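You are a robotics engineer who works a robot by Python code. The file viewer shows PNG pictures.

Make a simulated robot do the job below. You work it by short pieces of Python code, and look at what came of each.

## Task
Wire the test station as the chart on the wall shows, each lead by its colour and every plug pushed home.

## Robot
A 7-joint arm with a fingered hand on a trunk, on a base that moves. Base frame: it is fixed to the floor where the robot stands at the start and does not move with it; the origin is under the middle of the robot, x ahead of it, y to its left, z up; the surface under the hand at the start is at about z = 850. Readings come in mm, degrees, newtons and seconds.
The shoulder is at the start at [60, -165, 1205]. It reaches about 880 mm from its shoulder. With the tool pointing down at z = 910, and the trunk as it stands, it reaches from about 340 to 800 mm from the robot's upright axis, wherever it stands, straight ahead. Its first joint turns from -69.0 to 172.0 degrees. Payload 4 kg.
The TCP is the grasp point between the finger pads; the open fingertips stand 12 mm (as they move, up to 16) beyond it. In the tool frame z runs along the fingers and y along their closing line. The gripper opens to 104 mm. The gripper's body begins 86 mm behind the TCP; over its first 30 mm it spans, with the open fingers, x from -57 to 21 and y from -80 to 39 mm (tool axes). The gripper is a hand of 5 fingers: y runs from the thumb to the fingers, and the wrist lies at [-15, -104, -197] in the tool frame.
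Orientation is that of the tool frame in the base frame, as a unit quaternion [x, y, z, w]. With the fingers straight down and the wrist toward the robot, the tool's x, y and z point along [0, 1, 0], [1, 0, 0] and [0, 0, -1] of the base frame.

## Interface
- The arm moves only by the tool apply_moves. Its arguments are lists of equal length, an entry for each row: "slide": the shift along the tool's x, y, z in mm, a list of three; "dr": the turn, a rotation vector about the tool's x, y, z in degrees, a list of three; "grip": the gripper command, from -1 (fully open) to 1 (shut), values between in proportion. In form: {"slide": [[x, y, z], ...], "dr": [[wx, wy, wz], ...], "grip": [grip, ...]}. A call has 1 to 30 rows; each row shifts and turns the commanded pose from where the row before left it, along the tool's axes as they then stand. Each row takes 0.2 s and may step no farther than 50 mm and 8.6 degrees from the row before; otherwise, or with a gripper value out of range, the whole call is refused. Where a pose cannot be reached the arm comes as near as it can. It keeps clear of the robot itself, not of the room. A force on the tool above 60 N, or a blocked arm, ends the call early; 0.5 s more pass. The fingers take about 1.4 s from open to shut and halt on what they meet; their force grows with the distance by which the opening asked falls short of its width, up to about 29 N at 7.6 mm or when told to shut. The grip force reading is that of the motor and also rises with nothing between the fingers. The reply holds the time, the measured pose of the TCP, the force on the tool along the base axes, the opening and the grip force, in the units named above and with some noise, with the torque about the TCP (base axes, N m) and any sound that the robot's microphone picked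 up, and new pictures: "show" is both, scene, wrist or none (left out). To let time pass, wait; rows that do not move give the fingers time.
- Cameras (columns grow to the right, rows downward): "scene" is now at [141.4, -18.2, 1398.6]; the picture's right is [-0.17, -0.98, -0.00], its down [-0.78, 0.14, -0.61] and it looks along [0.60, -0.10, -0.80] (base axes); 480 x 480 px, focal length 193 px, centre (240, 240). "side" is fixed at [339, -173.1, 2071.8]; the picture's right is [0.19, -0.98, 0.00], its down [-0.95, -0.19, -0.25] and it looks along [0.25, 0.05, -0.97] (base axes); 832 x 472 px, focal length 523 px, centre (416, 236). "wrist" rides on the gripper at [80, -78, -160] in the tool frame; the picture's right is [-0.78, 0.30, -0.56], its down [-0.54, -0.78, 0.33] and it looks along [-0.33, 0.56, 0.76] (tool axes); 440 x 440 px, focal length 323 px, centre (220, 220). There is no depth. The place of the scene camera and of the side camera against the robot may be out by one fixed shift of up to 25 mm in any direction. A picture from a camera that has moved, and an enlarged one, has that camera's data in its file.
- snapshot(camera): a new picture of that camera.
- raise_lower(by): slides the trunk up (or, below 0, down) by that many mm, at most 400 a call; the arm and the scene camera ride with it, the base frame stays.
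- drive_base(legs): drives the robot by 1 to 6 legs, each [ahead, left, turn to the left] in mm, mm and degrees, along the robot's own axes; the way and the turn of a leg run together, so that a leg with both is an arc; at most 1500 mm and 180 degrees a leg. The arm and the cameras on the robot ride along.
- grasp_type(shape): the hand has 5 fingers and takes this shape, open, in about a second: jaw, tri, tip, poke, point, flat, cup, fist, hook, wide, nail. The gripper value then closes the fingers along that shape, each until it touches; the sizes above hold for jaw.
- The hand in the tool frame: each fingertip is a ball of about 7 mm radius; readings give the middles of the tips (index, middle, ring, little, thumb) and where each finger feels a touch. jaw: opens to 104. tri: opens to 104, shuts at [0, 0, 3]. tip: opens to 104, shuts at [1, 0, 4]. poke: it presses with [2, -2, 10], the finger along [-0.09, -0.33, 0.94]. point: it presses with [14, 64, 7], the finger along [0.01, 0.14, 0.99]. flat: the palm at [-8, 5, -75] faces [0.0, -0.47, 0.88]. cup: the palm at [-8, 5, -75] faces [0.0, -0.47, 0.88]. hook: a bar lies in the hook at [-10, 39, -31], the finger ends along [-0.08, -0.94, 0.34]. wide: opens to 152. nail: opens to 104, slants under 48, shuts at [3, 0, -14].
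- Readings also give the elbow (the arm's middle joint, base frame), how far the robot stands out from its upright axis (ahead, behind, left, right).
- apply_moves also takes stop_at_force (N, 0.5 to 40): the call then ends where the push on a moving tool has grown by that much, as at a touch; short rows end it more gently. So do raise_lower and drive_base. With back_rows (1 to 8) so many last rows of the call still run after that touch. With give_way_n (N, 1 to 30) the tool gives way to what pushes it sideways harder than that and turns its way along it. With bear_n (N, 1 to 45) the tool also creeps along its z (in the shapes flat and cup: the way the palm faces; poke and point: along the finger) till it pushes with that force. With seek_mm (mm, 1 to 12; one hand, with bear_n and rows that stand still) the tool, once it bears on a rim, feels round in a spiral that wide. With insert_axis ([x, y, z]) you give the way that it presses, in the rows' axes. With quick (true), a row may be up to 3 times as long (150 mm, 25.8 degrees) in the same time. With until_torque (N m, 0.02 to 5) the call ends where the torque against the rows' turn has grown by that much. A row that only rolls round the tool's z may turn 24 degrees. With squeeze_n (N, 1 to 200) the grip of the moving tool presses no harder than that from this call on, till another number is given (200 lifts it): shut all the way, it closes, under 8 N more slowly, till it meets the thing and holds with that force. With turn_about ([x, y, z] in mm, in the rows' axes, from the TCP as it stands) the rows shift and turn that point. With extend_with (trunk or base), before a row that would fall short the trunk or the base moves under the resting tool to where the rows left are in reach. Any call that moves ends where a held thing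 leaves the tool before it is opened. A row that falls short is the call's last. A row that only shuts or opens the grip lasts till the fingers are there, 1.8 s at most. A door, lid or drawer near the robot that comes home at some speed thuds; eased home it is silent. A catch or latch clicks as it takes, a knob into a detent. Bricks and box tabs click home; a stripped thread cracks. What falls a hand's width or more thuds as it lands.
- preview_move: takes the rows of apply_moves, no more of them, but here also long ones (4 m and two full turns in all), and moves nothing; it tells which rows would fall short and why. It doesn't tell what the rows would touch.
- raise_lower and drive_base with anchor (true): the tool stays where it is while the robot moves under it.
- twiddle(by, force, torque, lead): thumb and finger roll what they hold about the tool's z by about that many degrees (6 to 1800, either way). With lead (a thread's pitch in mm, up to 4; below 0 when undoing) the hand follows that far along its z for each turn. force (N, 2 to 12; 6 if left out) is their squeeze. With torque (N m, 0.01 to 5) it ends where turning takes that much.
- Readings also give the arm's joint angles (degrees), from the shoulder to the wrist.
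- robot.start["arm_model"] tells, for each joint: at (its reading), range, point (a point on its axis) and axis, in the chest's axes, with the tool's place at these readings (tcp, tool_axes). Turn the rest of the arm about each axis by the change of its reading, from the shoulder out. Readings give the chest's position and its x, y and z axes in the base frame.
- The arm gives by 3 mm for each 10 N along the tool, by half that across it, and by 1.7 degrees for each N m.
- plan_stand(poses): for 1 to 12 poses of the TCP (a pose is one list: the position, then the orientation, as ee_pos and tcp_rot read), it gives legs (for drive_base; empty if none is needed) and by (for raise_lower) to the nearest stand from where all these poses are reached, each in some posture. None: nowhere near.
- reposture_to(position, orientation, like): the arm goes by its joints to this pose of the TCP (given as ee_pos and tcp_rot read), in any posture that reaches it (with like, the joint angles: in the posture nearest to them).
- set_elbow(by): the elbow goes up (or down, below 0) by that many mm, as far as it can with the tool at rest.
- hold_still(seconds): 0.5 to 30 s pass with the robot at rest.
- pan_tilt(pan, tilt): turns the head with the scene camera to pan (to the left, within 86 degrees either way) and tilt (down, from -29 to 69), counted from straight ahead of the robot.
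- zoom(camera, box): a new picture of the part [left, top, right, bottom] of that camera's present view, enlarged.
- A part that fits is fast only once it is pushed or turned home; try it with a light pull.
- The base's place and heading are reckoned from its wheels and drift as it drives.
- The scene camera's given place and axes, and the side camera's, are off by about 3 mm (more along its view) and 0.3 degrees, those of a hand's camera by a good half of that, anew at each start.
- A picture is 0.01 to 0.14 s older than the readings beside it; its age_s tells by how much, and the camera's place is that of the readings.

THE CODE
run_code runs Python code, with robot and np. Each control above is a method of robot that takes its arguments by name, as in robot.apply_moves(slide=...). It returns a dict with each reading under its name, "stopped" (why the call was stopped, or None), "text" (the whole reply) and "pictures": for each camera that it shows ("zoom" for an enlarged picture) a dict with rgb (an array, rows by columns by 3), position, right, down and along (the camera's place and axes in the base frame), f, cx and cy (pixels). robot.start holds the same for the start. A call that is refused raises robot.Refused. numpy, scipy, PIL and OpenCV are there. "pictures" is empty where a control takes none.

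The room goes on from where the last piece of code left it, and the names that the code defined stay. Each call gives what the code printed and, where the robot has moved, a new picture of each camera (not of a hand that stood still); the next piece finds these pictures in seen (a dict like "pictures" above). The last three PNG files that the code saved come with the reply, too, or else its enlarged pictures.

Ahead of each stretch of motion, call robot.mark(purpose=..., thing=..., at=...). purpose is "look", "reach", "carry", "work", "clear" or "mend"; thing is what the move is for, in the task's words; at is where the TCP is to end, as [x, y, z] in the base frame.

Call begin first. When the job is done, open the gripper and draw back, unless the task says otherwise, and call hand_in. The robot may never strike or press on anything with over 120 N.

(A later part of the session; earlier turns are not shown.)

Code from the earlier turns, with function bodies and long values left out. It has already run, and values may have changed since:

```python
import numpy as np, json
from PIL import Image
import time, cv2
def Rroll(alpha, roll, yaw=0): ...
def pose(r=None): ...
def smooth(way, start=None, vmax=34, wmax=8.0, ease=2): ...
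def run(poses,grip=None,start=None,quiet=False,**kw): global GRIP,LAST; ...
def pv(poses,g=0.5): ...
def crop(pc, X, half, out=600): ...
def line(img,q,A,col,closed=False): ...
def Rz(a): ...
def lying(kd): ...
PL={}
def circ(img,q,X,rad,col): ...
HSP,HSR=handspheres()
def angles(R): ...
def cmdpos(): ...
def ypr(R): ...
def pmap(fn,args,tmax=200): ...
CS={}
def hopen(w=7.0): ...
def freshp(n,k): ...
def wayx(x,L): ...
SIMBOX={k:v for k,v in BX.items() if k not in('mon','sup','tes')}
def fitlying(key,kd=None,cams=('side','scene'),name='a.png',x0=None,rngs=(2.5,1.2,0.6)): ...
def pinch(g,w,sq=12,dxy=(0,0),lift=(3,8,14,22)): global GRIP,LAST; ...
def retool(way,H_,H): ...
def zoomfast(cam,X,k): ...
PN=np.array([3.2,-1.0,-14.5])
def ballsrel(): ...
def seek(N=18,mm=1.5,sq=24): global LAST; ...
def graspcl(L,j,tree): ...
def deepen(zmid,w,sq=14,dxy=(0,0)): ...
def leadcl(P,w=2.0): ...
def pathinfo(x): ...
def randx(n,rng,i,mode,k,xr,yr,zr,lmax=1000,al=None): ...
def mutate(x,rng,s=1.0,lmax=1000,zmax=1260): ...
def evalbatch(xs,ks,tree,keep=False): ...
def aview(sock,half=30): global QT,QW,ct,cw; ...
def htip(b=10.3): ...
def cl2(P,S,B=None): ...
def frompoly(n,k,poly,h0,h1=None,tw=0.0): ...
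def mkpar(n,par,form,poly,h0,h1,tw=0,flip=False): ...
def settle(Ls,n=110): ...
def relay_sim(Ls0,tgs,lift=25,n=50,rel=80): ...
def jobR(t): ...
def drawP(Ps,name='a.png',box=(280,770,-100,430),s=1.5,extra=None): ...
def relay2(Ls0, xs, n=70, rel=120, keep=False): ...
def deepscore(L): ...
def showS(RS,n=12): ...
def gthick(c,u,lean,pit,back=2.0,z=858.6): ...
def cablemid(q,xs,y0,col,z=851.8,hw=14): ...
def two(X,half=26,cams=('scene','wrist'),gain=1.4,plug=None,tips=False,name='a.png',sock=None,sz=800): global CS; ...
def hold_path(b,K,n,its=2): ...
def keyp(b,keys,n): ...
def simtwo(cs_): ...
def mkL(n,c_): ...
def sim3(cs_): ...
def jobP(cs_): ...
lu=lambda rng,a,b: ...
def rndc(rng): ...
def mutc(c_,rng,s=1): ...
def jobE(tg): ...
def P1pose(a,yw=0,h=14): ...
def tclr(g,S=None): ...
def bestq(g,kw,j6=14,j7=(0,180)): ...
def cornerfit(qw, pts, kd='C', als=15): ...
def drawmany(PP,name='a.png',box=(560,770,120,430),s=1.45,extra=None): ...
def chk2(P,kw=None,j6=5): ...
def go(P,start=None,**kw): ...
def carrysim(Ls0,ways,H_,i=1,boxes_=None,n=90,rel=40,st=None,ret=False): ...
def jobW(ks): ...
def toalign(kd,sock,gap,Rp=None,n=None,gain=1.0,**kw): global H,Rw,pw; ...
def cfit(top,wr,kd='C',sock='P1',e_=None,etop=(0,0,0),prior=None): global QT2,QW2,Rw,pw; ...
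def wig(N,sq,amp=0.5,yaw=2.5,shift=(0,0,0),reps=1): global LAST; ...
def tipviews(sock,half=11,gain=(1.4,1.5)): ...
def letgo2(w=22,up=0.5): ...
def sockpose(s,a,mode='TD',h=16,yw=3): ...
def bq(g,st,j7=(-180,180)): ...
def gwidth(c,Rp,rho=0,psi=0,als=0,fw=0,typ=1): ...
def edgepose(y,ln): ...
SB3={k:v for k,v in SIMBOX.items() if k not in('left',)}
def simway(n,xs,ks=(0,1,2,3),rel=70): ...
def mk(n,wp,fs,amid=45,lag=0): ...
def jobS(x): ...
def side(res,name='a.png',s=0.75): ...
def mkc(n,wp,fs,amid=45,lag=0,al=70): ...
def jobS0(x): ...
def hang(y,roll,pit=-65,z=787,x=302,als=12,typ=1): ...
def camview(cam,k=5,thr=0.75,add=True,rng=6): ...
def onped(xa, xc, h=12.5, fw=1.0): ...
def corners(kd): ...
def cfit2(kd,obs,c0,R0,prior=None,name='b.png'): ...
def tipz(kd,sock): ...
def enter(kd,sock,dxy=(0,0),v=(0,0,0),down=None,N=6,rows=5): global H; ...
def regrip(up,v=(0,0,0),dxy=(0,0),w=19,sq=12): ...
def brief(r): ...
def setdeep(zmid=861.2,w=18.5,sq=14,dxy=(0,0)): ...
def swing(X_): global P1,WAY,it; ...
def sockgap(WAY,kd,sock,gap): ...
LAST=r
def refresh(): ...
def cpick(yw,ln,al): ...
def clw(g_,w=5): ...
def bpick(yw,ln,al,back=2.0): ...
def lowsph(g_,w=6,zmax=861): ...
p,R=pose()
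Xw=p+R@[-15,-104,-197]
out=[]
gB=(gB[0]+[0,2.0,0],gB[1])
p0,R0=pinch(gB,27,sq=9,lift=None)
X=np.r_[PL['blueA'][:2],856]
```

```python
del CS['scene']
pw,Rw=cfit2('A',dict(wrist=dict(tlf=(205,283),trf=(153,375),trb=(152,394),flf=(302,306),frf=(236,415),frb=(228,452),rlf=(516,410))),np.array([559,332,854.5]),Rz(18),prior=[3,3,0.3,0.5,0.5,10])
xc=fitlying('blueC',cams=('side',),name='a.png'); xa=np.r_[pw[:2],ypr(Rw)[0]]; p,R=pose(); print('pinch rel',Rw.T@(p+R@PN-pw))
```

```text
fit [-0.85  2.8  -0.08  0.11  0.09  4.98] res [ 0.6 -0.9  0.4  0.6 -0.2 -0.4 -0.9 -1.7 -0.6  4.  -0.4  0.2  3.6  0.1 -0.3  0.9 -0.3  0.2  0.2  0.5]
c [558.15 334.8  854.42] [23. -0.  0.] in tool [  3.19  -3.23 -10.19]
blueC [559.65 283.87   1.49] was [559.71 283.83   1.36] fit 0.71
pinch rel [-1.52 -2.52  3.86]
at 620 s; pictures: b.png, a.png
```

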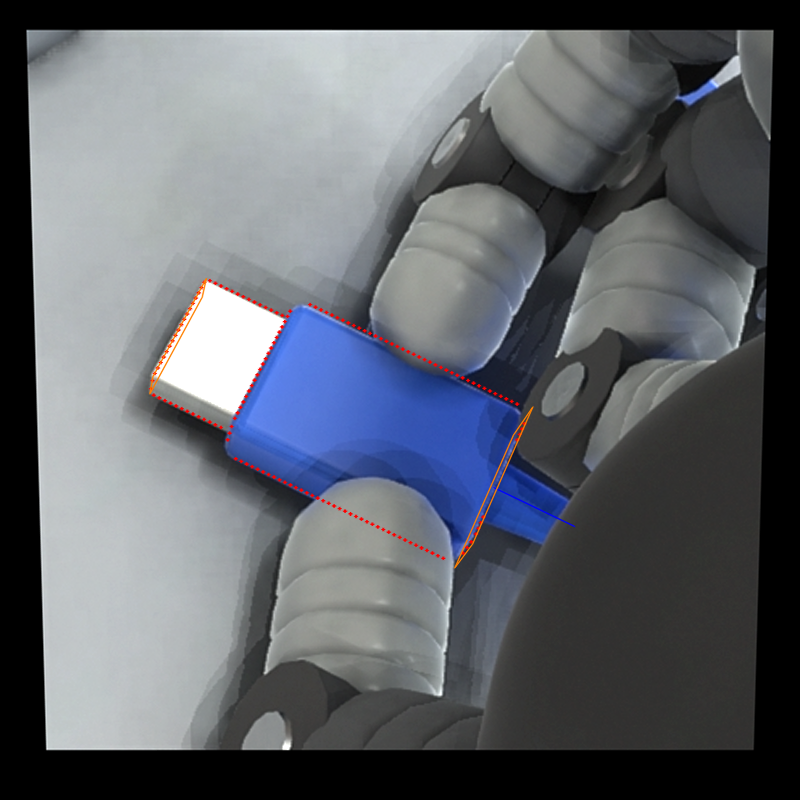

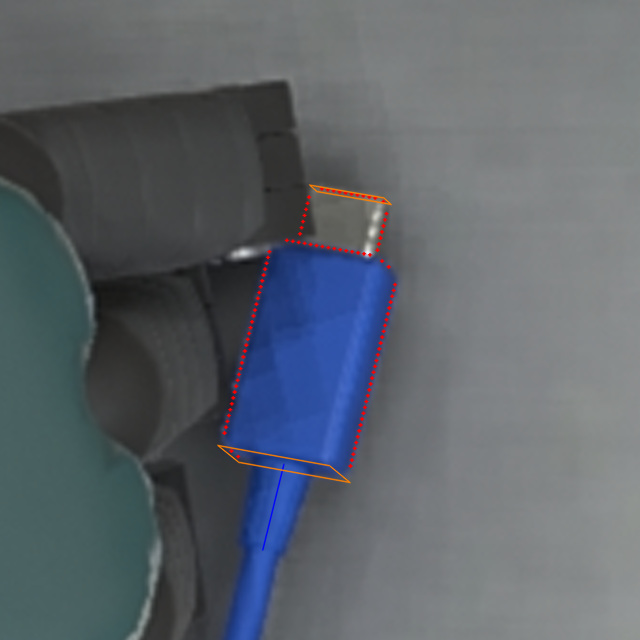

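```python
def onped2(c,yaw,xc,yawt,h=12.5):
    p,R=pose(); pc=cmdpos(); off=pc-p; o=c-p; d=np.r_[np.array(xc[:2])-c[:2],0]; P=[]
    for hz,f in [(3,0),(8,.03),(h,.2),(h+2,.5),(h+2,.8),(h+1.5,.97),(h+1,1)]:
        Q=Rz((yawt-yaw)*f); P.append((c+d*f+[0,0,hz]-Q@o+off*[1-f,1-f,1],Q@R))
    print(cl2(P,hopen(0),{'left':SIMBOX['left']}),pv(P)); return go(P,start=(pc,R))
refresh(); p,R=pose(); c=p+R@PN+Rz(23)@[1.5,1.0,-3.9]
robot.mark(purpose='carry',thing='blue lead, big plug',at=(np.r_[xc[:2],861]-R0@PN).tolist())
r=onped2(c,23,xc,6.0); X=pose()[0]+pose()[1]@PN; print(X); two(X+[0,0,-4],34,cams=('side','wrist'),gain=1.4,tips=True)
```

```text
pose moved [-0.1  1.6 -1. ]
{'left': (2.2, 0, [-15, -104, -197])} every row is in reach
t 622.2 p [560.8, 284.0, 855.6] F [0.2, -0.2, 0.2] T [0.0, -0.01, 0.03] w 11.3 ff 3.7 q [80, -4, -98, 31, -129, 90, -33] el [254, 116, 1101]
   > touch: [[3.4, 6.8, -11.9], -, -, -, [0.6, -9.0, -14.0]]
   > joints allow a turn about the tool's z of: [10.0, -170.0]
   tips [2.9, 12.6, -12.9] [2.4, -14.8, -14.9]
   err [-0.5   1.13 -1.37] [-0.05  0.09  0.22]
[557.79 283.85 870.17]
at 622 s; pictures: scene, wrist, side, a.png
```

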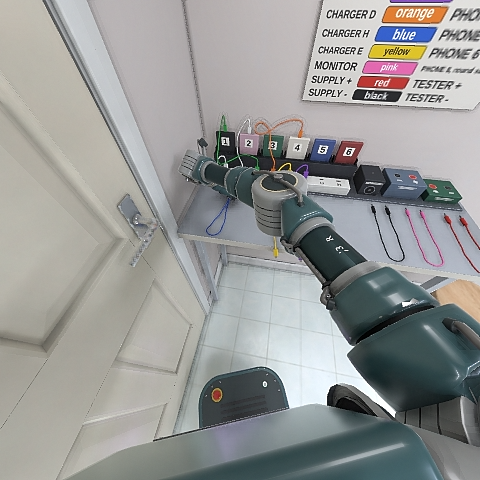

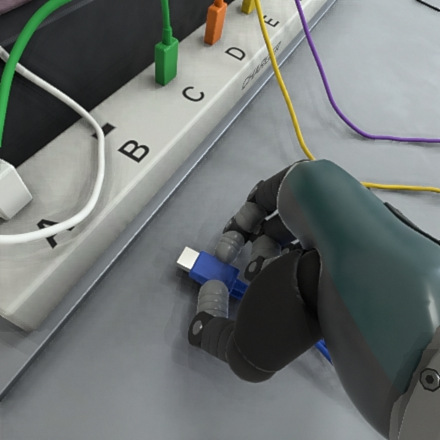

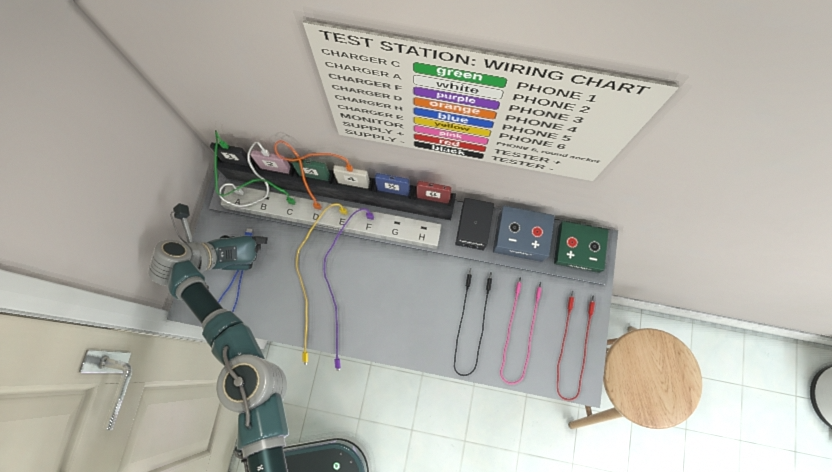

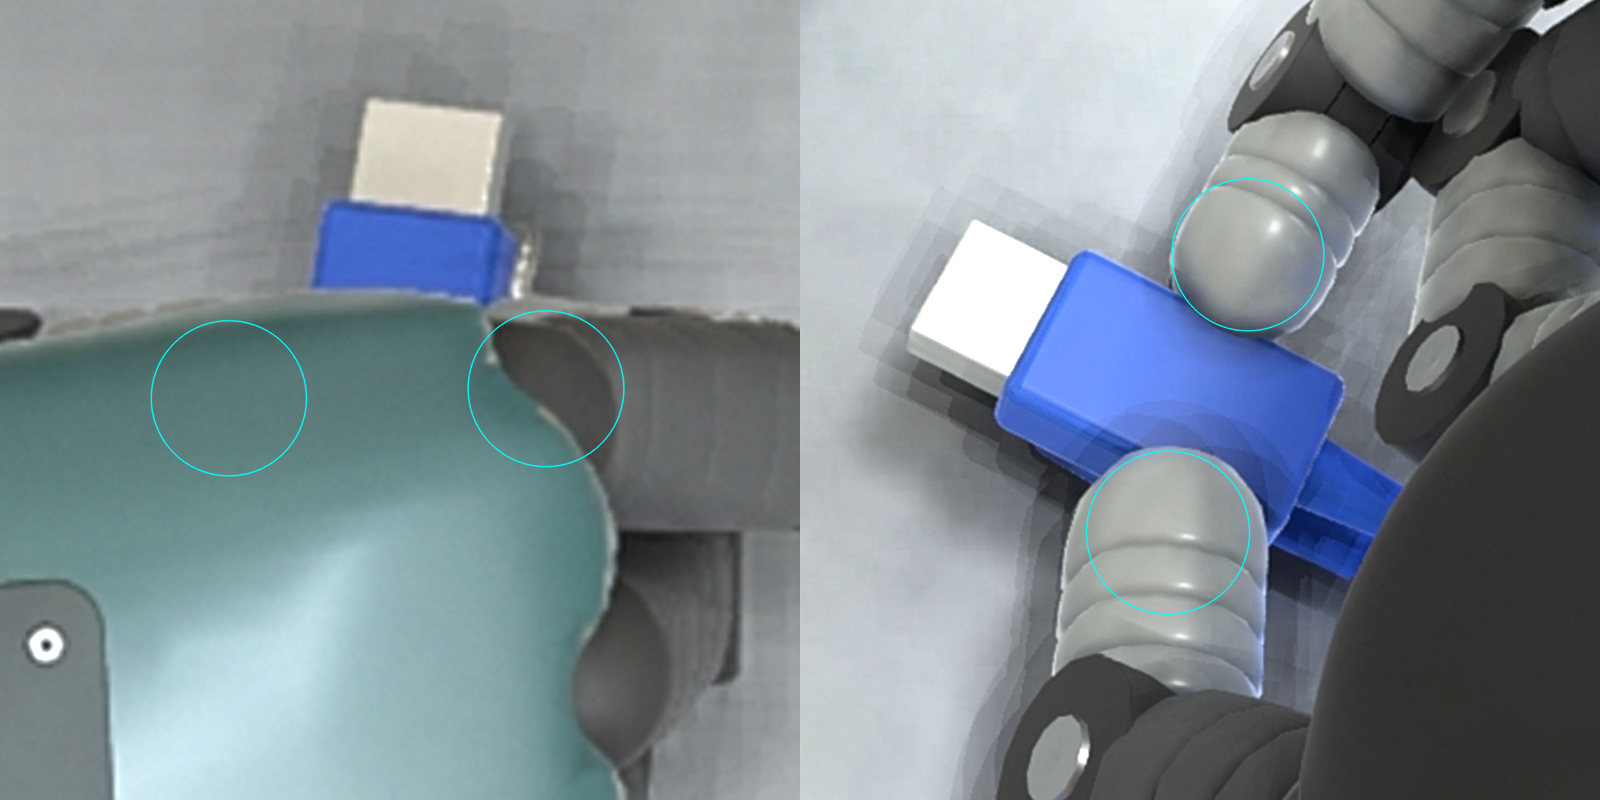

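```python
pw,Rw=cfit2('A',dict(side=dict(trf=(368,99),tlf=(501,114),frf=(329,204),flf=(497,221)),wrist=dict(tlf=(175,221),trf=(112,325),trb=(110,347),flf=(285,252),frf=(208,385),frb=(197,420),rlf=(541,379))),np.array([559.5,285,866.]),Rz(6),prior=[3,3,3,5,5,10]); print(xc); refresh(); p,R=pose(); print('pinch rel',Rw.T@(p+R@PN-pw))
```

```text
fit [ 0.54  0.08 -0.24  5.09 -0.33 -0.87] res [-0.2  4.  -0.1  4.5 -1.1  1.9  0.2  3.5 -0.4 -1.2 -0.4 -0.2 -1.7  0.  -0.9 -2.7 -1.1 -0.2 -1.7 -0.   1.7 -0.2  0.2  0.  -0.1  1.  -0.1 -0.1]
c [560.04 285.08 865.76] [5. 1. 5.] in tool [ 3.63 -1.58 -9.45]
[559.65 283.87   1.49]
pose moved [-0.4 -0.3  0.3]
pinch rel [-2.72 -0.91  4.82]
at 622 s; pictures: b.png
```

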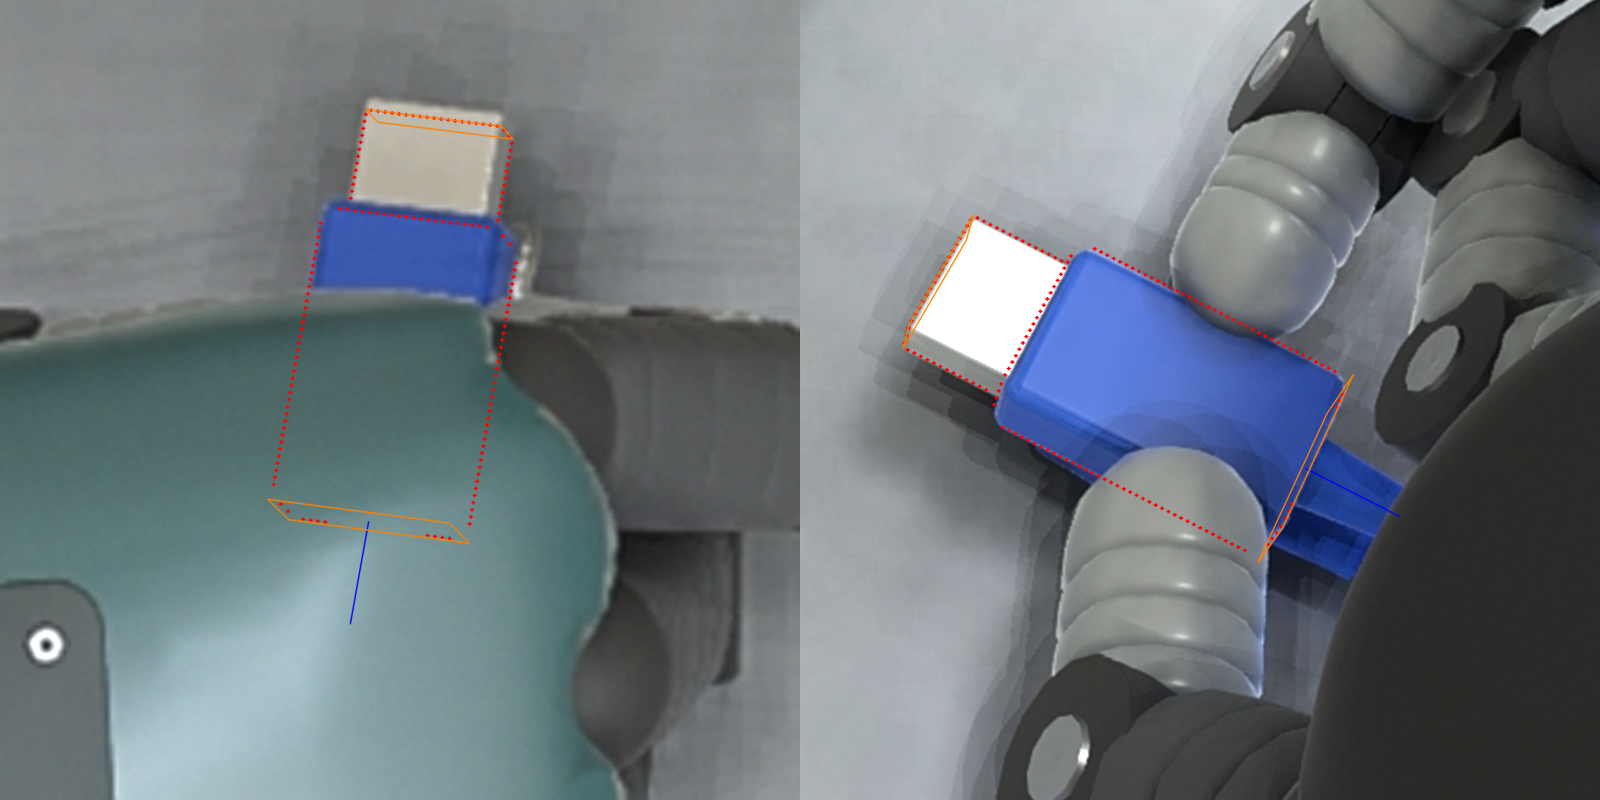

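```python
def setdeep(zmid=861.2,w=18.5,sq=14,dxy=(0,0),d0=(0,0)):
    p,R=pose(); pc=cmdpos(); zb=(p+R@PN)[2]; dn=zb-(zmid+2.6)
    r=run([(pc-[0,0,h]+np.r_[d0,0],R) for h in (dn*0.4,dn*0.7,dn*0.9,dn+0.8)],start=(pc,R),stop_at_force=1.5); print('balls',pose()[0]+R@PN)
    return deepen(zmid,w,sq,dxy)
r=setdeep(861.6,w=19.5,dxy=(-3.0,0.0),d0=(0,-1.2)); X=pose()[0]+pose()[1]@PN; two(X,34,cams=('side','wrist'),gain=1.4,tips=True)
```

```text
t 623.7 p [562.0, 281.2, 851.6] F [0.1, 0.3, 0.3] T [0.0, 0.02, -0.01] w 11.3 ff 4.0 q [80, -4, -98, 30, -129, 90, -33] el [252, 110, 1104]
   > touch: [[2.1, 7.6, -12.6], -, -, -, [2.1, -8.5, -14.0]]
   > joints allow a turn about the tool's z of: [10.0, -170.0]
   > stopped in row 4: the force on the tool changed by as much as was asked; the commanded pose now lies on the row's line, as far along as the tool got
   tips [2.9, 12.6, -12.9] [2.6, -15.1, -14.6]
   err [ 0.71 -1.22  2.12] [0. 0. 0.]
balls [558.99 281.05 866.17]
sink -4.574275406181755 cmd-meas [-0.56  1.35 -0.04]
balls at [554.83 283.15 861.06] [-0.1, 0.1, -0.1] None
t 627.1 p [557.7, 283.6, 846.7] F [-0.5, 0.8, 0.9] T [0.01, 0.02, 0.02] w 11.5 ff 14.1 q [79, -4, -98, 31, -129, 90, -32] el [251, 110, 1097]
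   > mean force: [-0.12, -0.03, 0.08]
   > touch: [[3.3, 7.2, -14.2], -, -, -, [2.5, -8.7, -15.0]]
   > joints allow a turn about the tool's z of: [10.0, -170.0]
   tips [2.9, 12.9, -14.7] [2.8, -12.4, -15.5]
at 627 s; pictures: scene, wrist, side, a.png
```

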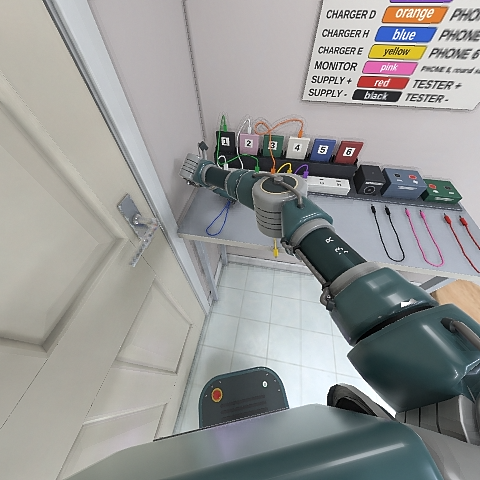

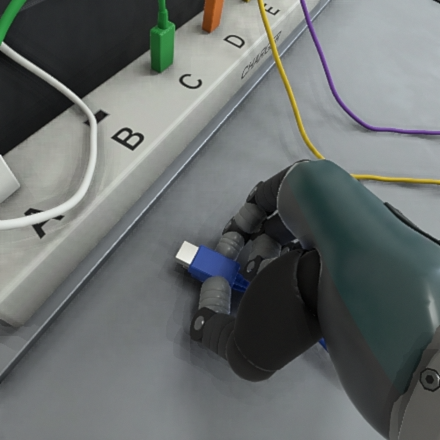

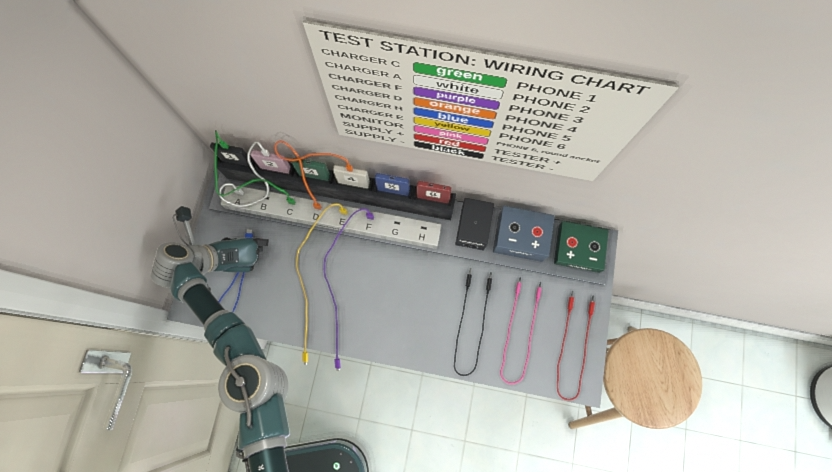

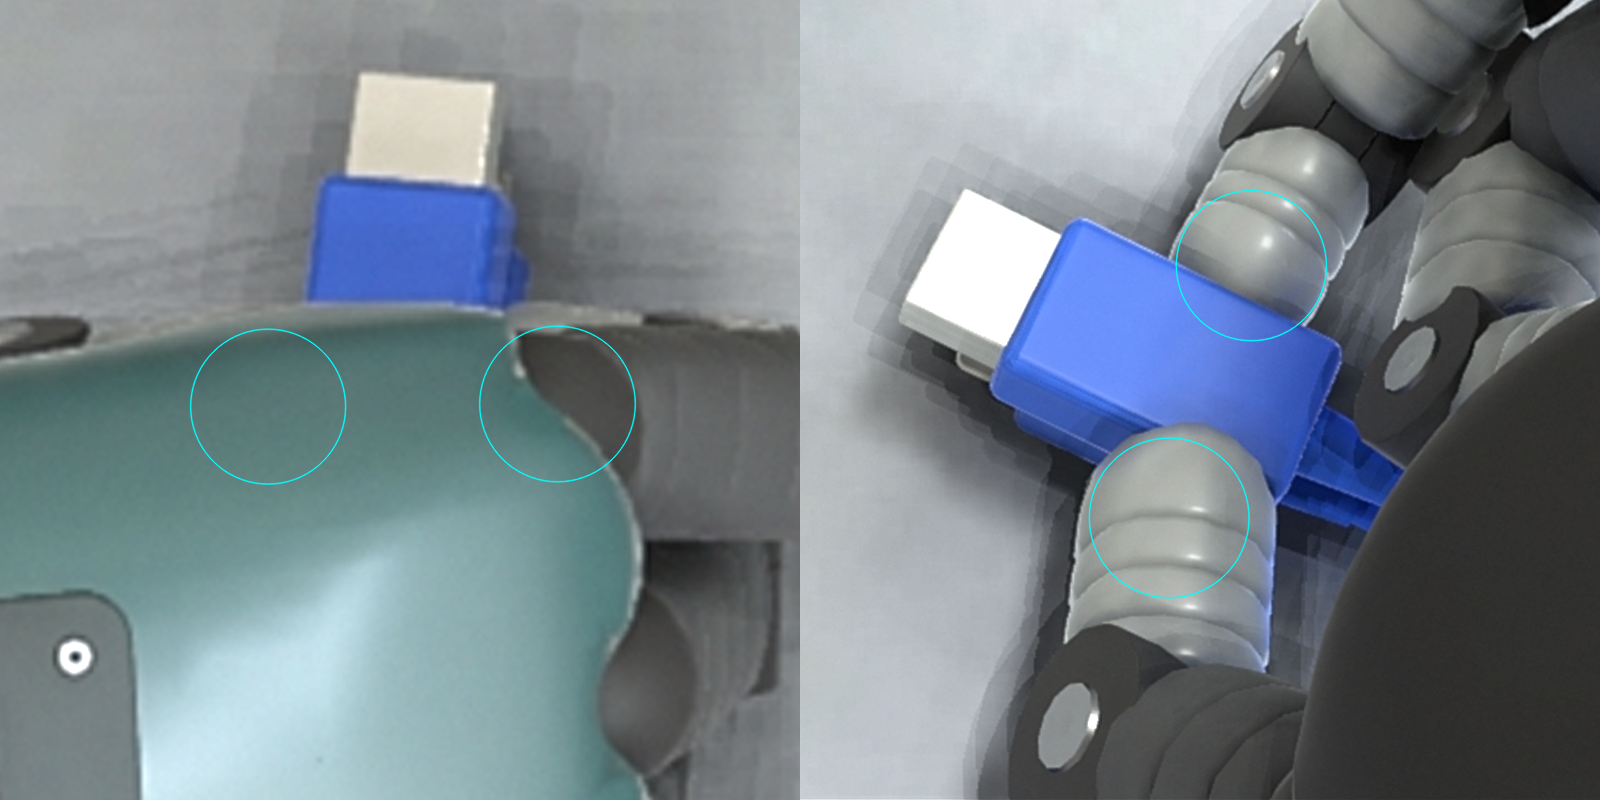

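```python
pw,Rw=cfit2('A',dict(side=dict(trf=(360,72),tlf=(495,84),frf=(326,180),flf=(497,194)),wrist=dict(tlf=(166,190),trf=(103,296),trb=(101,318),flf=(281,221),frf=(205,355),frb=(193,390),rlf=(538,345))),np.array([560,284,861.3]),Rz(6),prior=[3,3,0.5,1,1,5])
refresh(); p,R=pose(); H=(R.T@(pw-p),R.T@Rw); print(ballsrel())
XB=mk('blue',[[558,284,885],[470,210,1080],[350,130,1310],[310,-20,1330],[300,-180,1315],[290,-188,1160],[470,-182,1070]],[0,0.15,0.35,0.4,0.44,0.5,.75],amid=35); XB['al']=66
res=pmap(jobS,[XB],100); side(res)
g,H_,way,seat=wayx(XB,freshp('blue',0)); WAY=retool(way,H_,H); C_=np.array([p+R@H[0] for p,R in WAY]); it=np.argmax((C_[:,1]<-176)); i0=np.argmax(C_[:,2]>960); print(i0,it,len(WAY),C_[i0],C_[it],C_[-1])
pc,R=cmdpos(),pose()[1]; P1=[(pc+[0,0,h],R) for h in (3,10)]+smooth(WAY[i0:it+1],start=(pc+[0,0,10],R),vmax=26,wmax=7.8,ease=5); st_=(pc,R)
print(len(P1),pv(P1),pv(P1[::3]+WAY[it::2]),[int(bq(x,(-158,88,20.5,-40))[0]) for x in WAY[i0::3]],np.round(angles(WAY[-1][1])),cl2(P1+WAY[it:],hopen(0),SIMBOX))
```

```text
fit [-1.58 -0.33  2.79  1.67 -1.58  0.35] res [ 1.4  5.1  0.4  4.9 -0.6  2.6 -0.8  3.  -0.5 -2.1 -0.3  0.3 -1.3 -0.1 -1.8 -3.8 -2.2  0.9 -2.1  0.   2.4 -0.5 -0.5 -0.1  5.6  1.7 -1.6  0.1]
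c [558.42 283.67 864.09] [6. 2. 1.] in tool [  7.79  -0.55 -15.56]
pose moved [ 0.6 -1.5 -0.4]
[[ -2.53 -15.29  -3.24]
 [ -5.26   9.85  -2.2 ]]
[([302, -127, 783], [180, -66, 144]), ([296, -119, 825], [179, -30, 117]), ([316, -128, 767], [-179, -81, 165]), ([295, -120, 779], [180, -63, 169])] [199. 201. 191. 197.]
6 33 58 [526.41 241.08 962.81] [ 300.62 -177.87 1316.71] [ 658.16 -119.88  924.7 ]
39 would fall short: row 26, 27, 28, 29, 30 (row 26: joint 1, 6 at its end (1 is at the shoulder); short by 48.0 mm and 2.0 degrees; another posture of the arm reaches the last pose; with extend_with the robot looks for a place from which the rows are in reach) would fall short: row 12, 13, 14, 15, 16, 17, 18 (row 12: joint 1, 6 at its end (1 is at the shoulder); short by 48.0 mm and 1.0 degrees; another posture of the arm reaches the last pose; with extend_with the robot looks for a place from which the rows are in reach) [21, 18, 18, 17, 16, 13, 9, 9, 13, 15, 19, 14, 15, 28, 41, 55, 70, 61] [ 22. -96.  -3.] {'table': (5.8, 0, [3, 13, -13])}
at 627 s; pictures: scene, wrist, side, b.png, a.png
```

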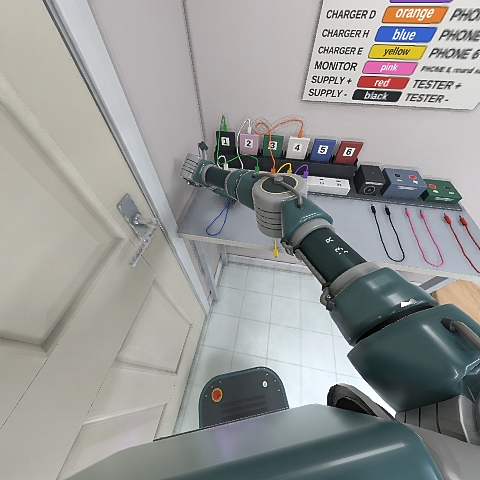

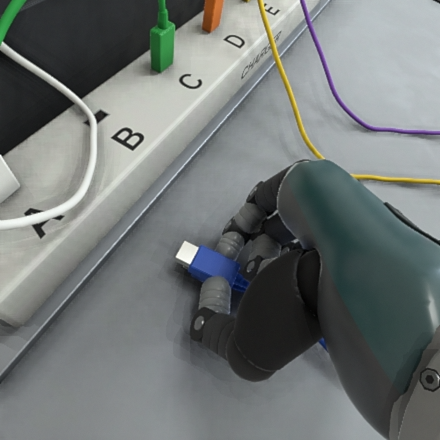

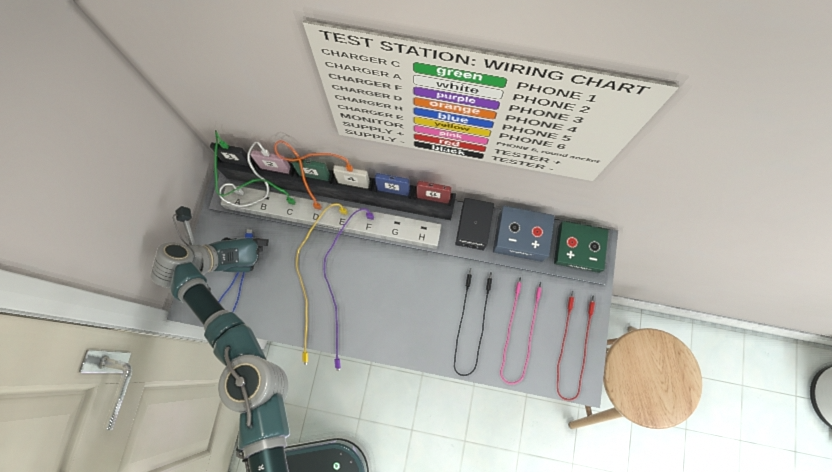

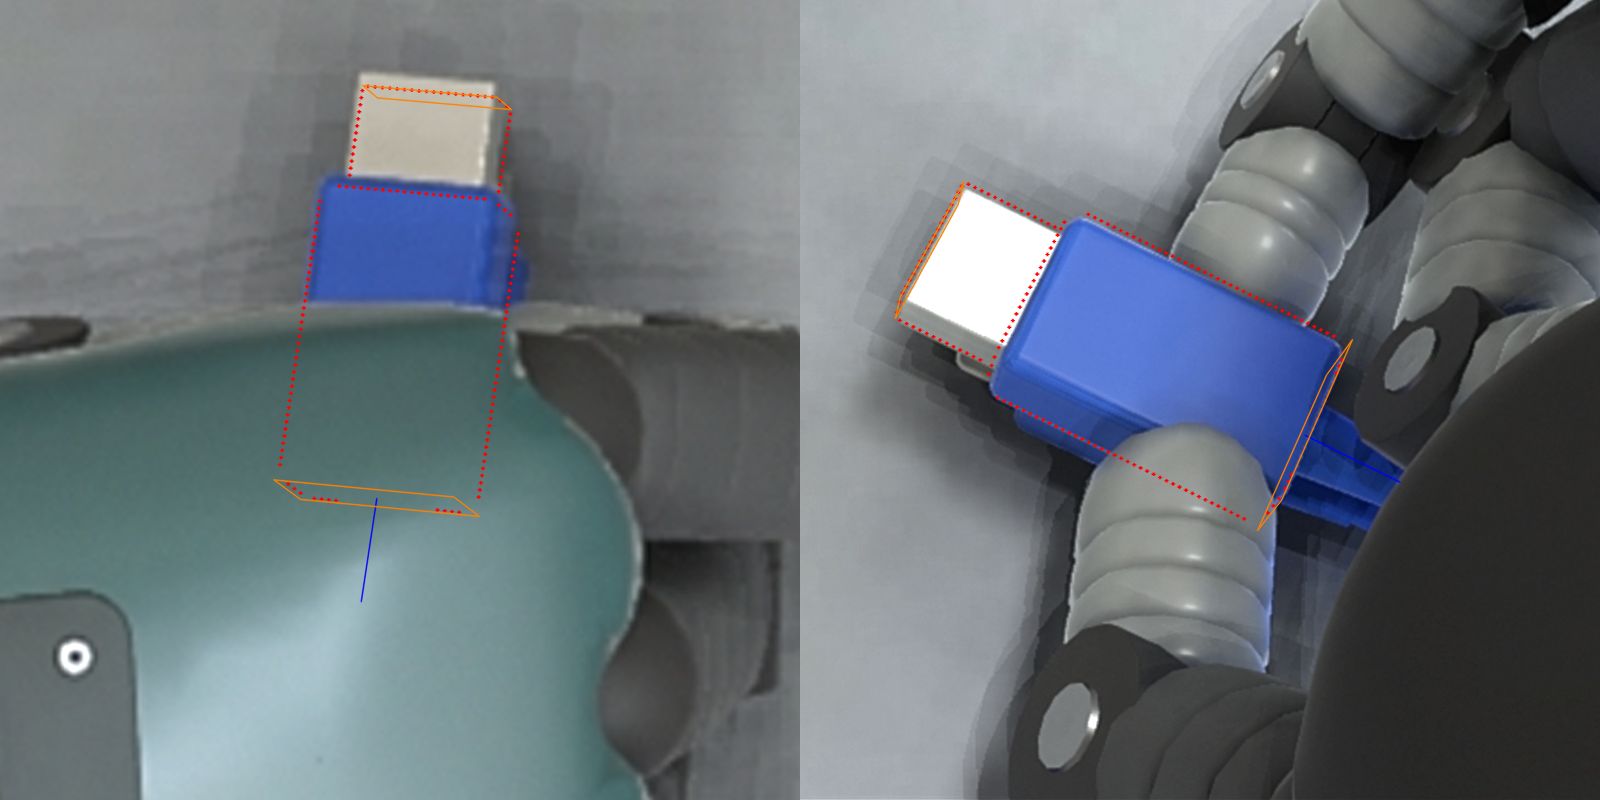

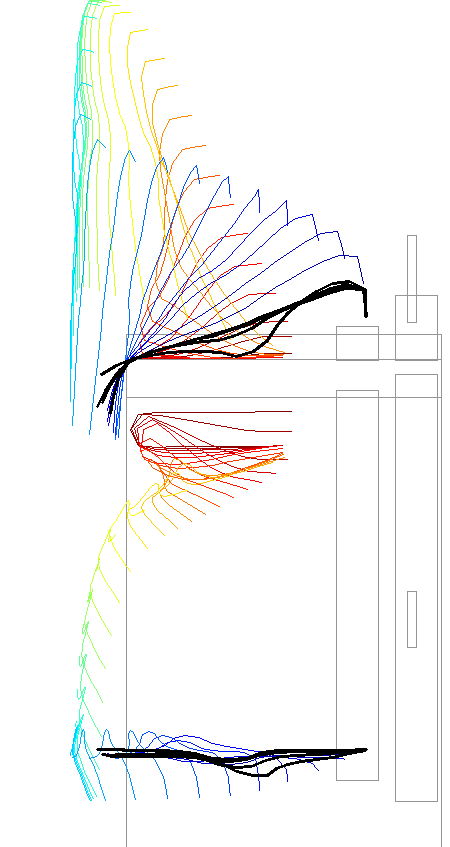

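```python
def tp(c,al,ro,yw): R_=Rroll(al,ro,yw); return (np.array(c,float)-R_@H[0],R_)
endH=WAY[-1]
for al,ro,yw in [(30,180,0),(30,190,10),(25,190,20),(25,180,25),(20,200,20),(35,200,15)]:
    W1=[tp((526,241,963),60,100,8),tp((450,200,1130),48,125,8),tp((350,125,1312),36,160,8),tp((315,-20,1325),(al+36)/2,(ro+165)/2,(yw+8)/2),tp((305,-175,1305),al,ro,yw)]
    W2=[tp((295,-188,1160),al,max(ro,190),yw*0.6),tp((470,-182,1070),26,228,0),tp((610,-140,1005),22,255,-2),(endH[0]+[0,0,14],endH[1]),endH]
    P1=[(pc+[0,0,h],R) for h in (3,10)]+smooth(W1,start=(pc+[0,0,10],R),vmax=26,wmax=7.8,ease=5); P2=smooth(W2,start=W1[-1],vmax=22,wmax=7.8,ease=3)
    print((al,ro,yw),len(P1),len(P2),pv(P1)[:110],'|',pv(P1+P2)[:110],bq(W1[-1],(-158,88,20.5,-40)))
```

```text
(30, 180, 0) 39 31 would fall short: row 27, 28, 29, 30 (row 27: joint 1, 6 at its end (1 is at the shoulder); short by 22.0 mm a | would fall short: row 16, 17, 18, 19, 20 (row 16: joint 1, 6 at its end (1 is at the shoulder); short by 54.0  (np.float64(19.821516486742155), [31, 125, 6, 110, -59, 95, 38], [-26, -334, 1346])
(30, 190, 10) 39 31 would fall short: row 28, 29, 30 (row 28: joint 1, 6 at its end (1 is at the shoulder); short by 18.0 mm and 1 | would fall short: row 16, 17, 18, 19, 20 (row 16: joint 1, 6 at its end (1 is at the shoulder); short by 33.0  (np.float64(21.67837086541408), [36, 123, 1, 106, -53, 93, 32], [-31, -344, 1329])
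(25, 190, 20) 39 31 would fall short: row 29, 30 (row 29: joint 1, 6 at its end (1 is at the shoulder); short by 22.0 mm and 1.0 d | would fall short: row 16, 17, 18, 19 (row 16: joint 1, 6 at its end (1 is at the shoulder); short by 15.0 mm a (np.float64(24.039040550270556), [44, 121, -4, 108, -52, 91, 21], [-39, -356, 1306])
(25, 180, 25) 39 31 would fall short: row 28, 29, 30 (row 28: joint 1, 6 at its end (1 is at the shoulder); short by 19.0 mm and 1 | would fall short: row 16, 17, 18, 19, 20 (row 16: joint 1, 6 at its end (1 is at the shoulder); short by 33.0  (np.float64(23.598400575909466), [44, 123, -6, 109, -54, 90, 9], [-50, -352, 1314])
(20, 200, 20) 39 31 every row is in reach | every row is in reach (np.float64(28.194215794717593), [52, 119, -11, 108, -50, 87, 27], [-43, -366, 1280])
(35, 200, 15) 39 31 would fall short: row 28, 29, 30 (row 28: joint 1, 6 at its end (1 is at the shoulder); short by 14.0 mm and 1 | would fall short: row 16, 17, 18, 19, 20 (row 16: joint 1, 6 at its end (1 is at the shoulder); short by 27.0  (np.float64(20.646402749785466), [33, 125, 0, 100, -44, 94, 31], [-29, -338, 1341])
at 627 s; pictures: scene, wrist, side
```

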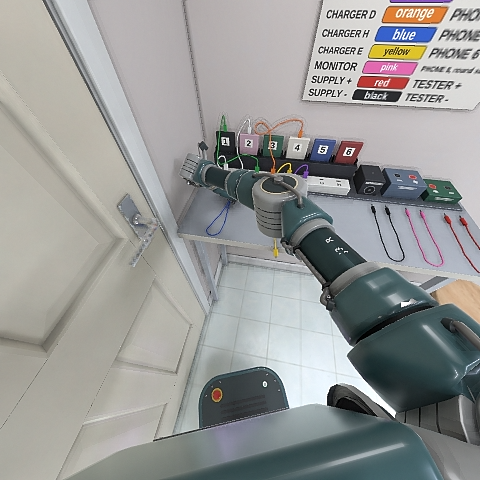

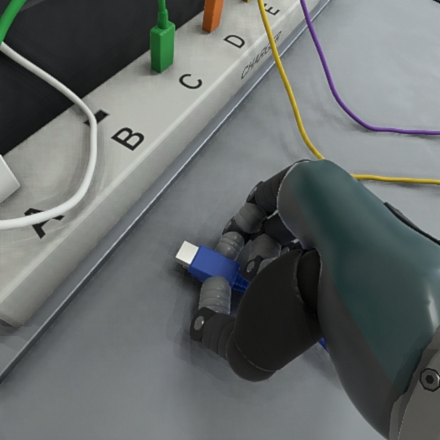

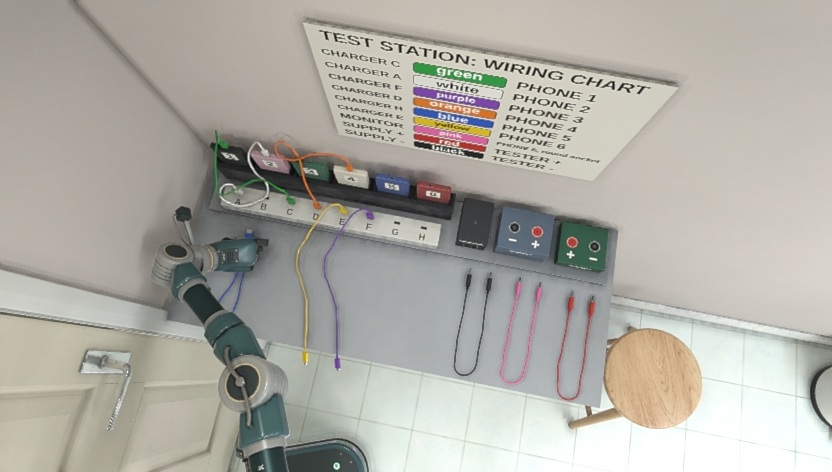

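```python
al,ro,yw=18,205,22
W1=[tp((526,241,963),60,100,8),tp((450,200,1130),48,125,8),tp((350,125,1312),36,162,8),tp((315,-20,1327),(al+36)/2,(ro+168)/2,(yw+8)/2),tp((303,-178,1308),al,ro,yw)]
W2=[tp((292,-188,1160),al+2,ro,yw*0.6),tp((470,-182,1070),24,230,0),tp((610,-140,1005),22,255,-2),(endH[0]+[0,0,14],endH[1]),endH]
P1=[(pc+[0,0,h],R) for h in (3,10)]+smooth(W1,start=(pc+[0,0,10],R),vmax=26,wmax=7.8,ease=5); P2=smooth(W2,start=W1[-1],vmax=22,wmax=7.8,ease=3)
print(pv(P1+P2),cl2(P1+P2,hopen(0),SIMBOX))
robot.mark(purpose='carry',thing='blue lead, big plug to charger H',at=endH[0].tolist())
if pv(P1+P2).startswith('every'): r=go(P1,start=(pc,R))
```

```text
every row is in reach {'table': (5.8, 0, [3, 13, -13])}
t 636.6 p [314.2, -164.5, 1304.6] F [0.1, 0.0, -0.3] T [0.01, -0.03, 0.02] w 9.2 ff 13.9 q [157, 90, -91, 107, -66, 111, 45] el [85, -362, 1180]
   > touch: [[4.0, 5.3, -13.6], -, -, -, [3.1, -9.3, -14.9]]
   > joints allow a turn about the tool's z of: [140.0, -10.0]
   tips [2.9, 10.9, -13.5] [2.8, -13.1, -14.8]
   err [-0.35  0.34  0.29] [ 0.05  0.05 -0.26]
at 637 s; pictures: scene, wrist, side
```

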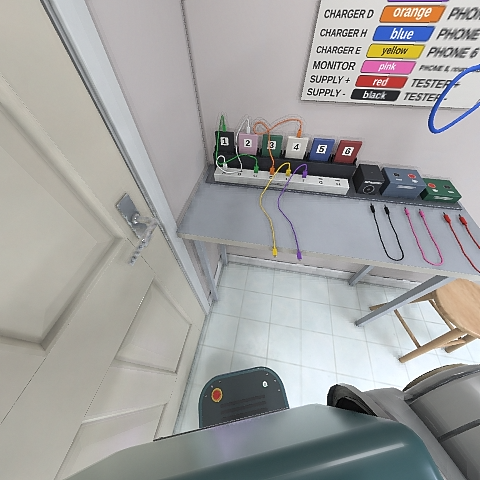

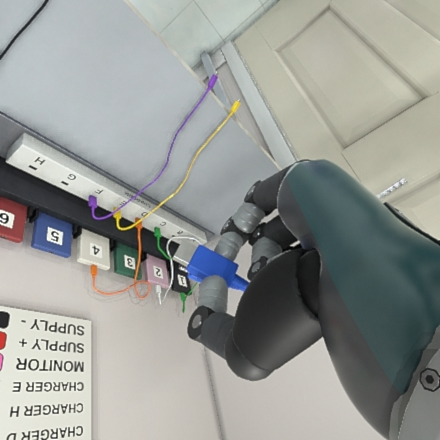

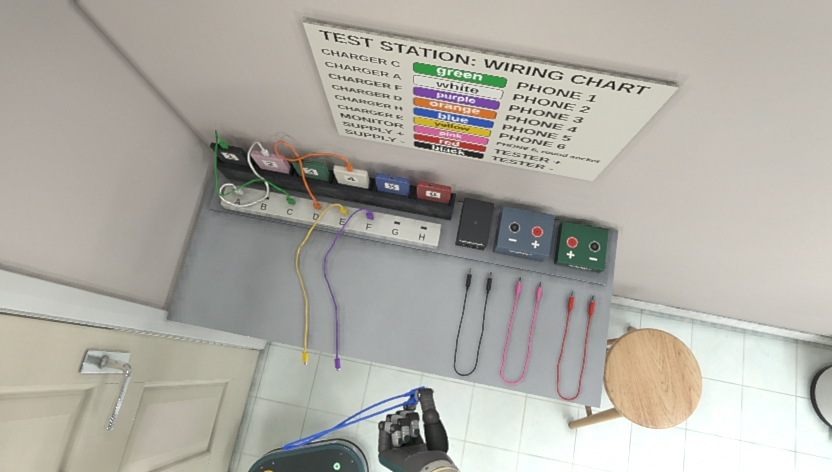

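```python
X=pose()[0]+pose()[1]@PN
a=crop(zoomfast('side',X,4),X,70,800)['rgb']; b=crop(zoomfast('wrist',X,2.4),X,40,800)['rgb']
Image.fromarray(np.hstack([cv2.convertScaleAbs(a,alpha=1.3),cv2.convertScaleAbs(b,alpha=1.4)])).save('a.png')
z=robot.zoom(camera='side',box=[250,340,484,472])['pictures']['zoom']; Image.fromarray(z['rgb']).resize((1664,944)).save('b.png'); print(LAST['clock'])
```

```text
636.6
at 637 s; pictures: a.png, b.png
```

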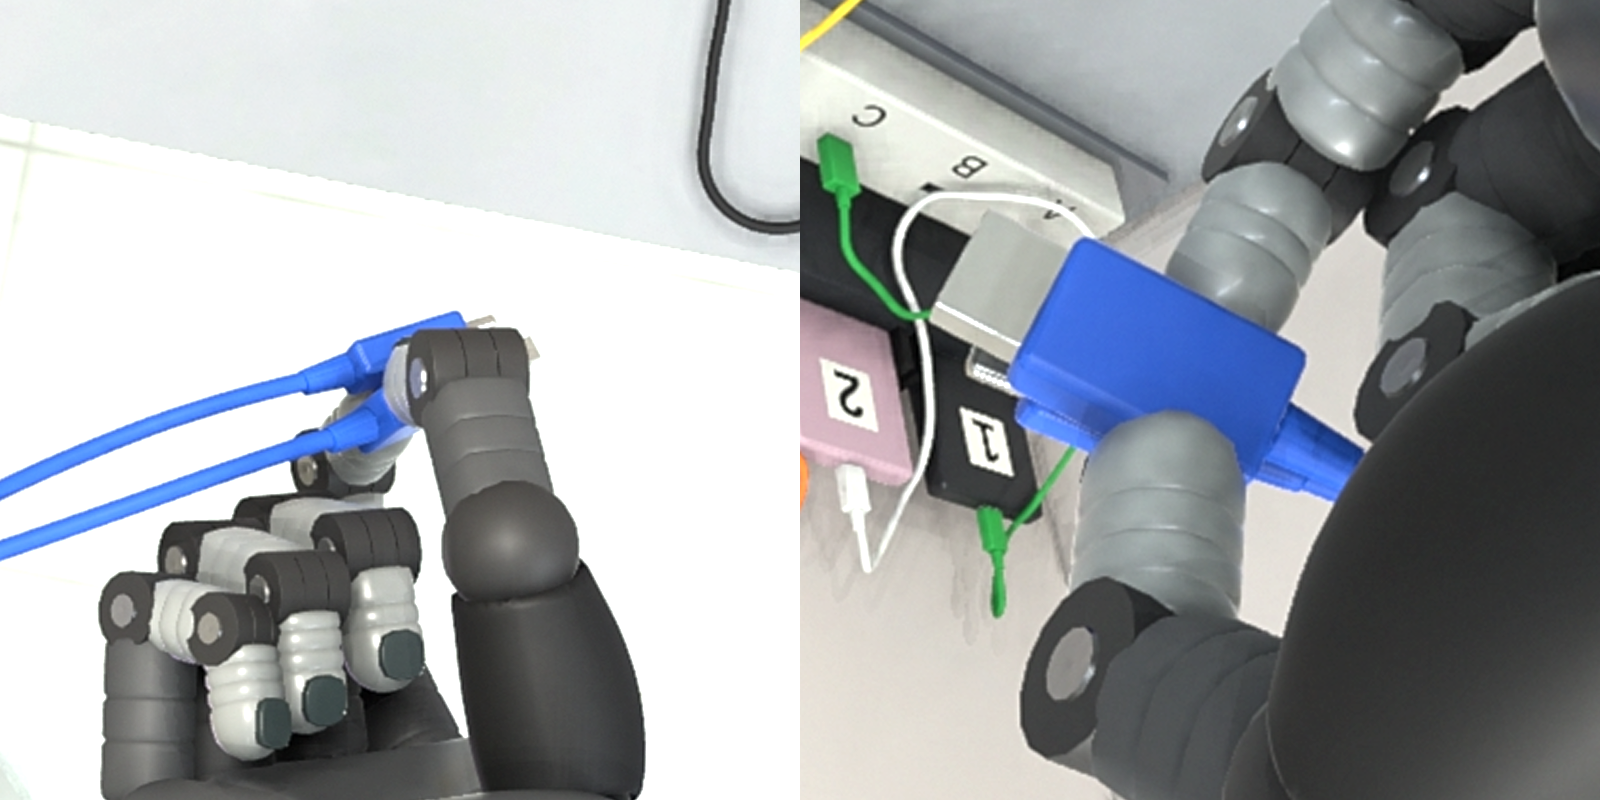

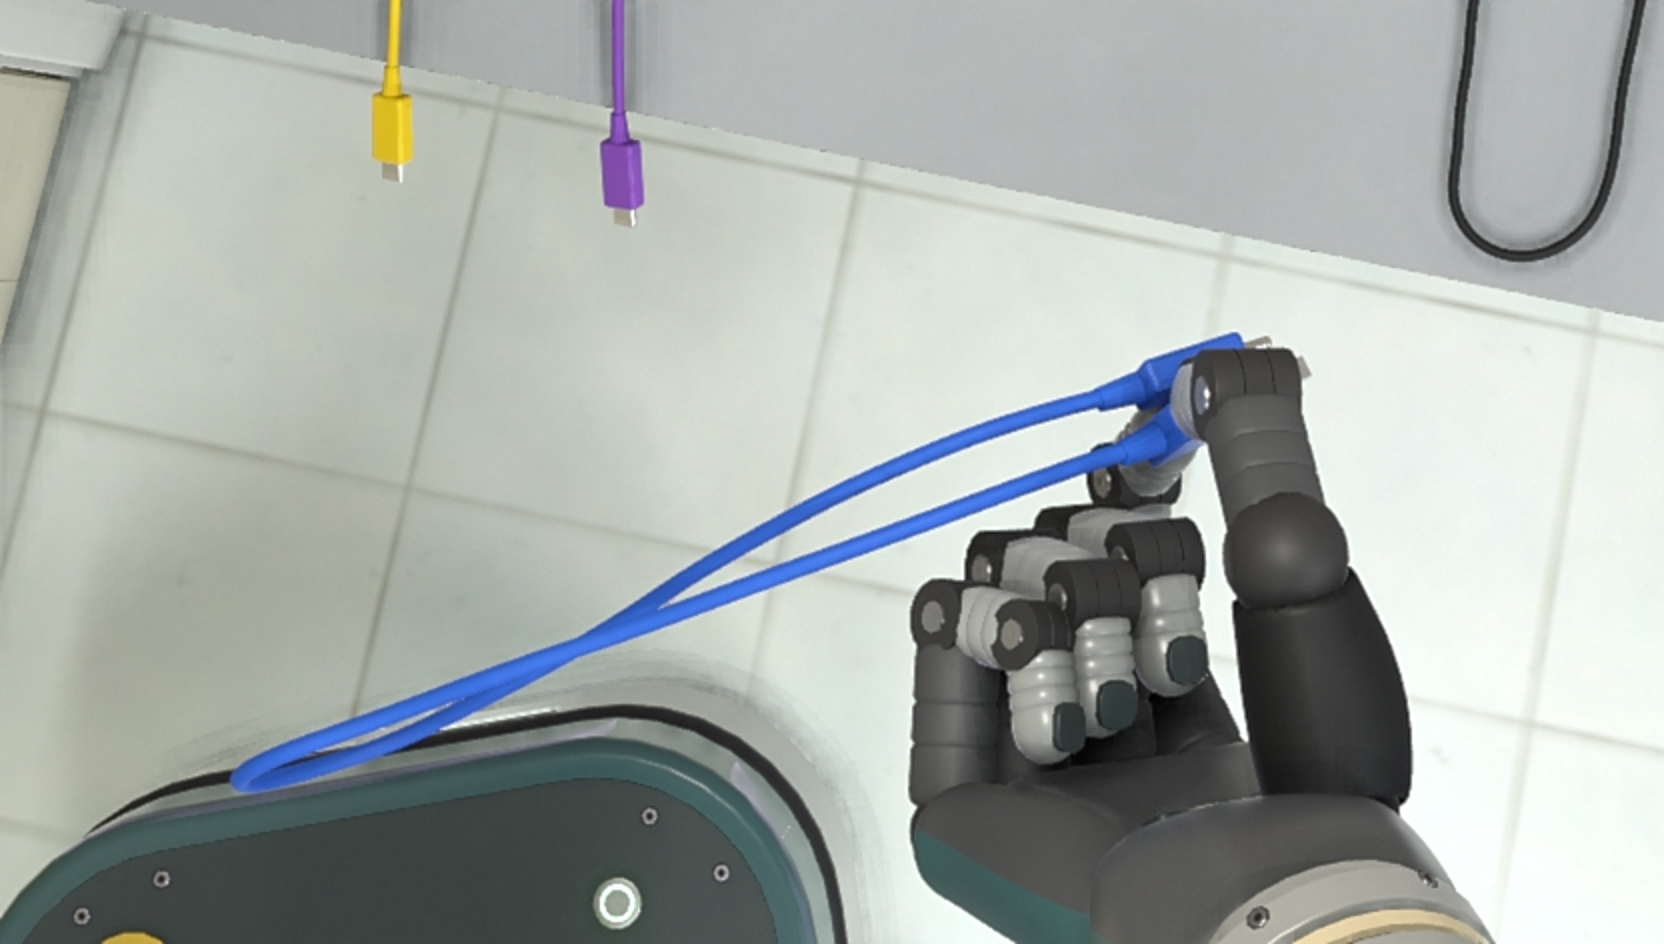

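```python
Rp_=Rz(-14)@st_[1]; print(np.round(angles(Rp_)))
def tb(c,R_): return (np.array(c,float)-R_@PN,R_)
Wm=[tb((385,-165,1215),Rroll(35,168,10)),tb((470,-135,1030),Rroll(56,115,0)),tb((530,-126,915),Rp_),tb((546,-128,876),Rp_)]
pc,R=cmdpos(),pose()[1]; P=smooth(Wm,start=(pc,R),vmax=28,wmax=7.8,ease=3); print(len(P),pv(P),cl2(P,hopen(0),SB3))
robot.mark(purpose='mend',thing='blue lead, both plugs caught in the pinch',at=Wm[-1][0].tolist())
r=go(P,start=(pc,R),squeeze_n=9); X=pose()[0]+pose()[1]@PN; two(X+[0,0,-4],34,cams=('side','scene','wrist'),gain=1.3,tips=True,sz=620)
```

```text
[66. 95.  2.]
22 every row is in reach {}
t 641.7 p [547.4, -128.3, 861.3] F [-0.3, 0.5, 0.7] T [-0.01, 0.0, 0.06] w 8.6 ff 9.0 q [99, 55, -125, 86, -121, 83, -20] el [244, -224, 1182]
   > touch: [[4.1, 5.7, -14.0], -, -, -, [2.5, -9.6, -15.8]]
   > joints allow a turn about the tool's z of: [220.0, -60.0]
   > heard: thud
   tips [4.0, 10.8, -13.9] [2.9, -13.1, -16.3]
   err [-1.61  0.29 -0.14] [-0.15  0.26  0.47]
at 642 s; pictures: scene, wrist, side, a.png
```

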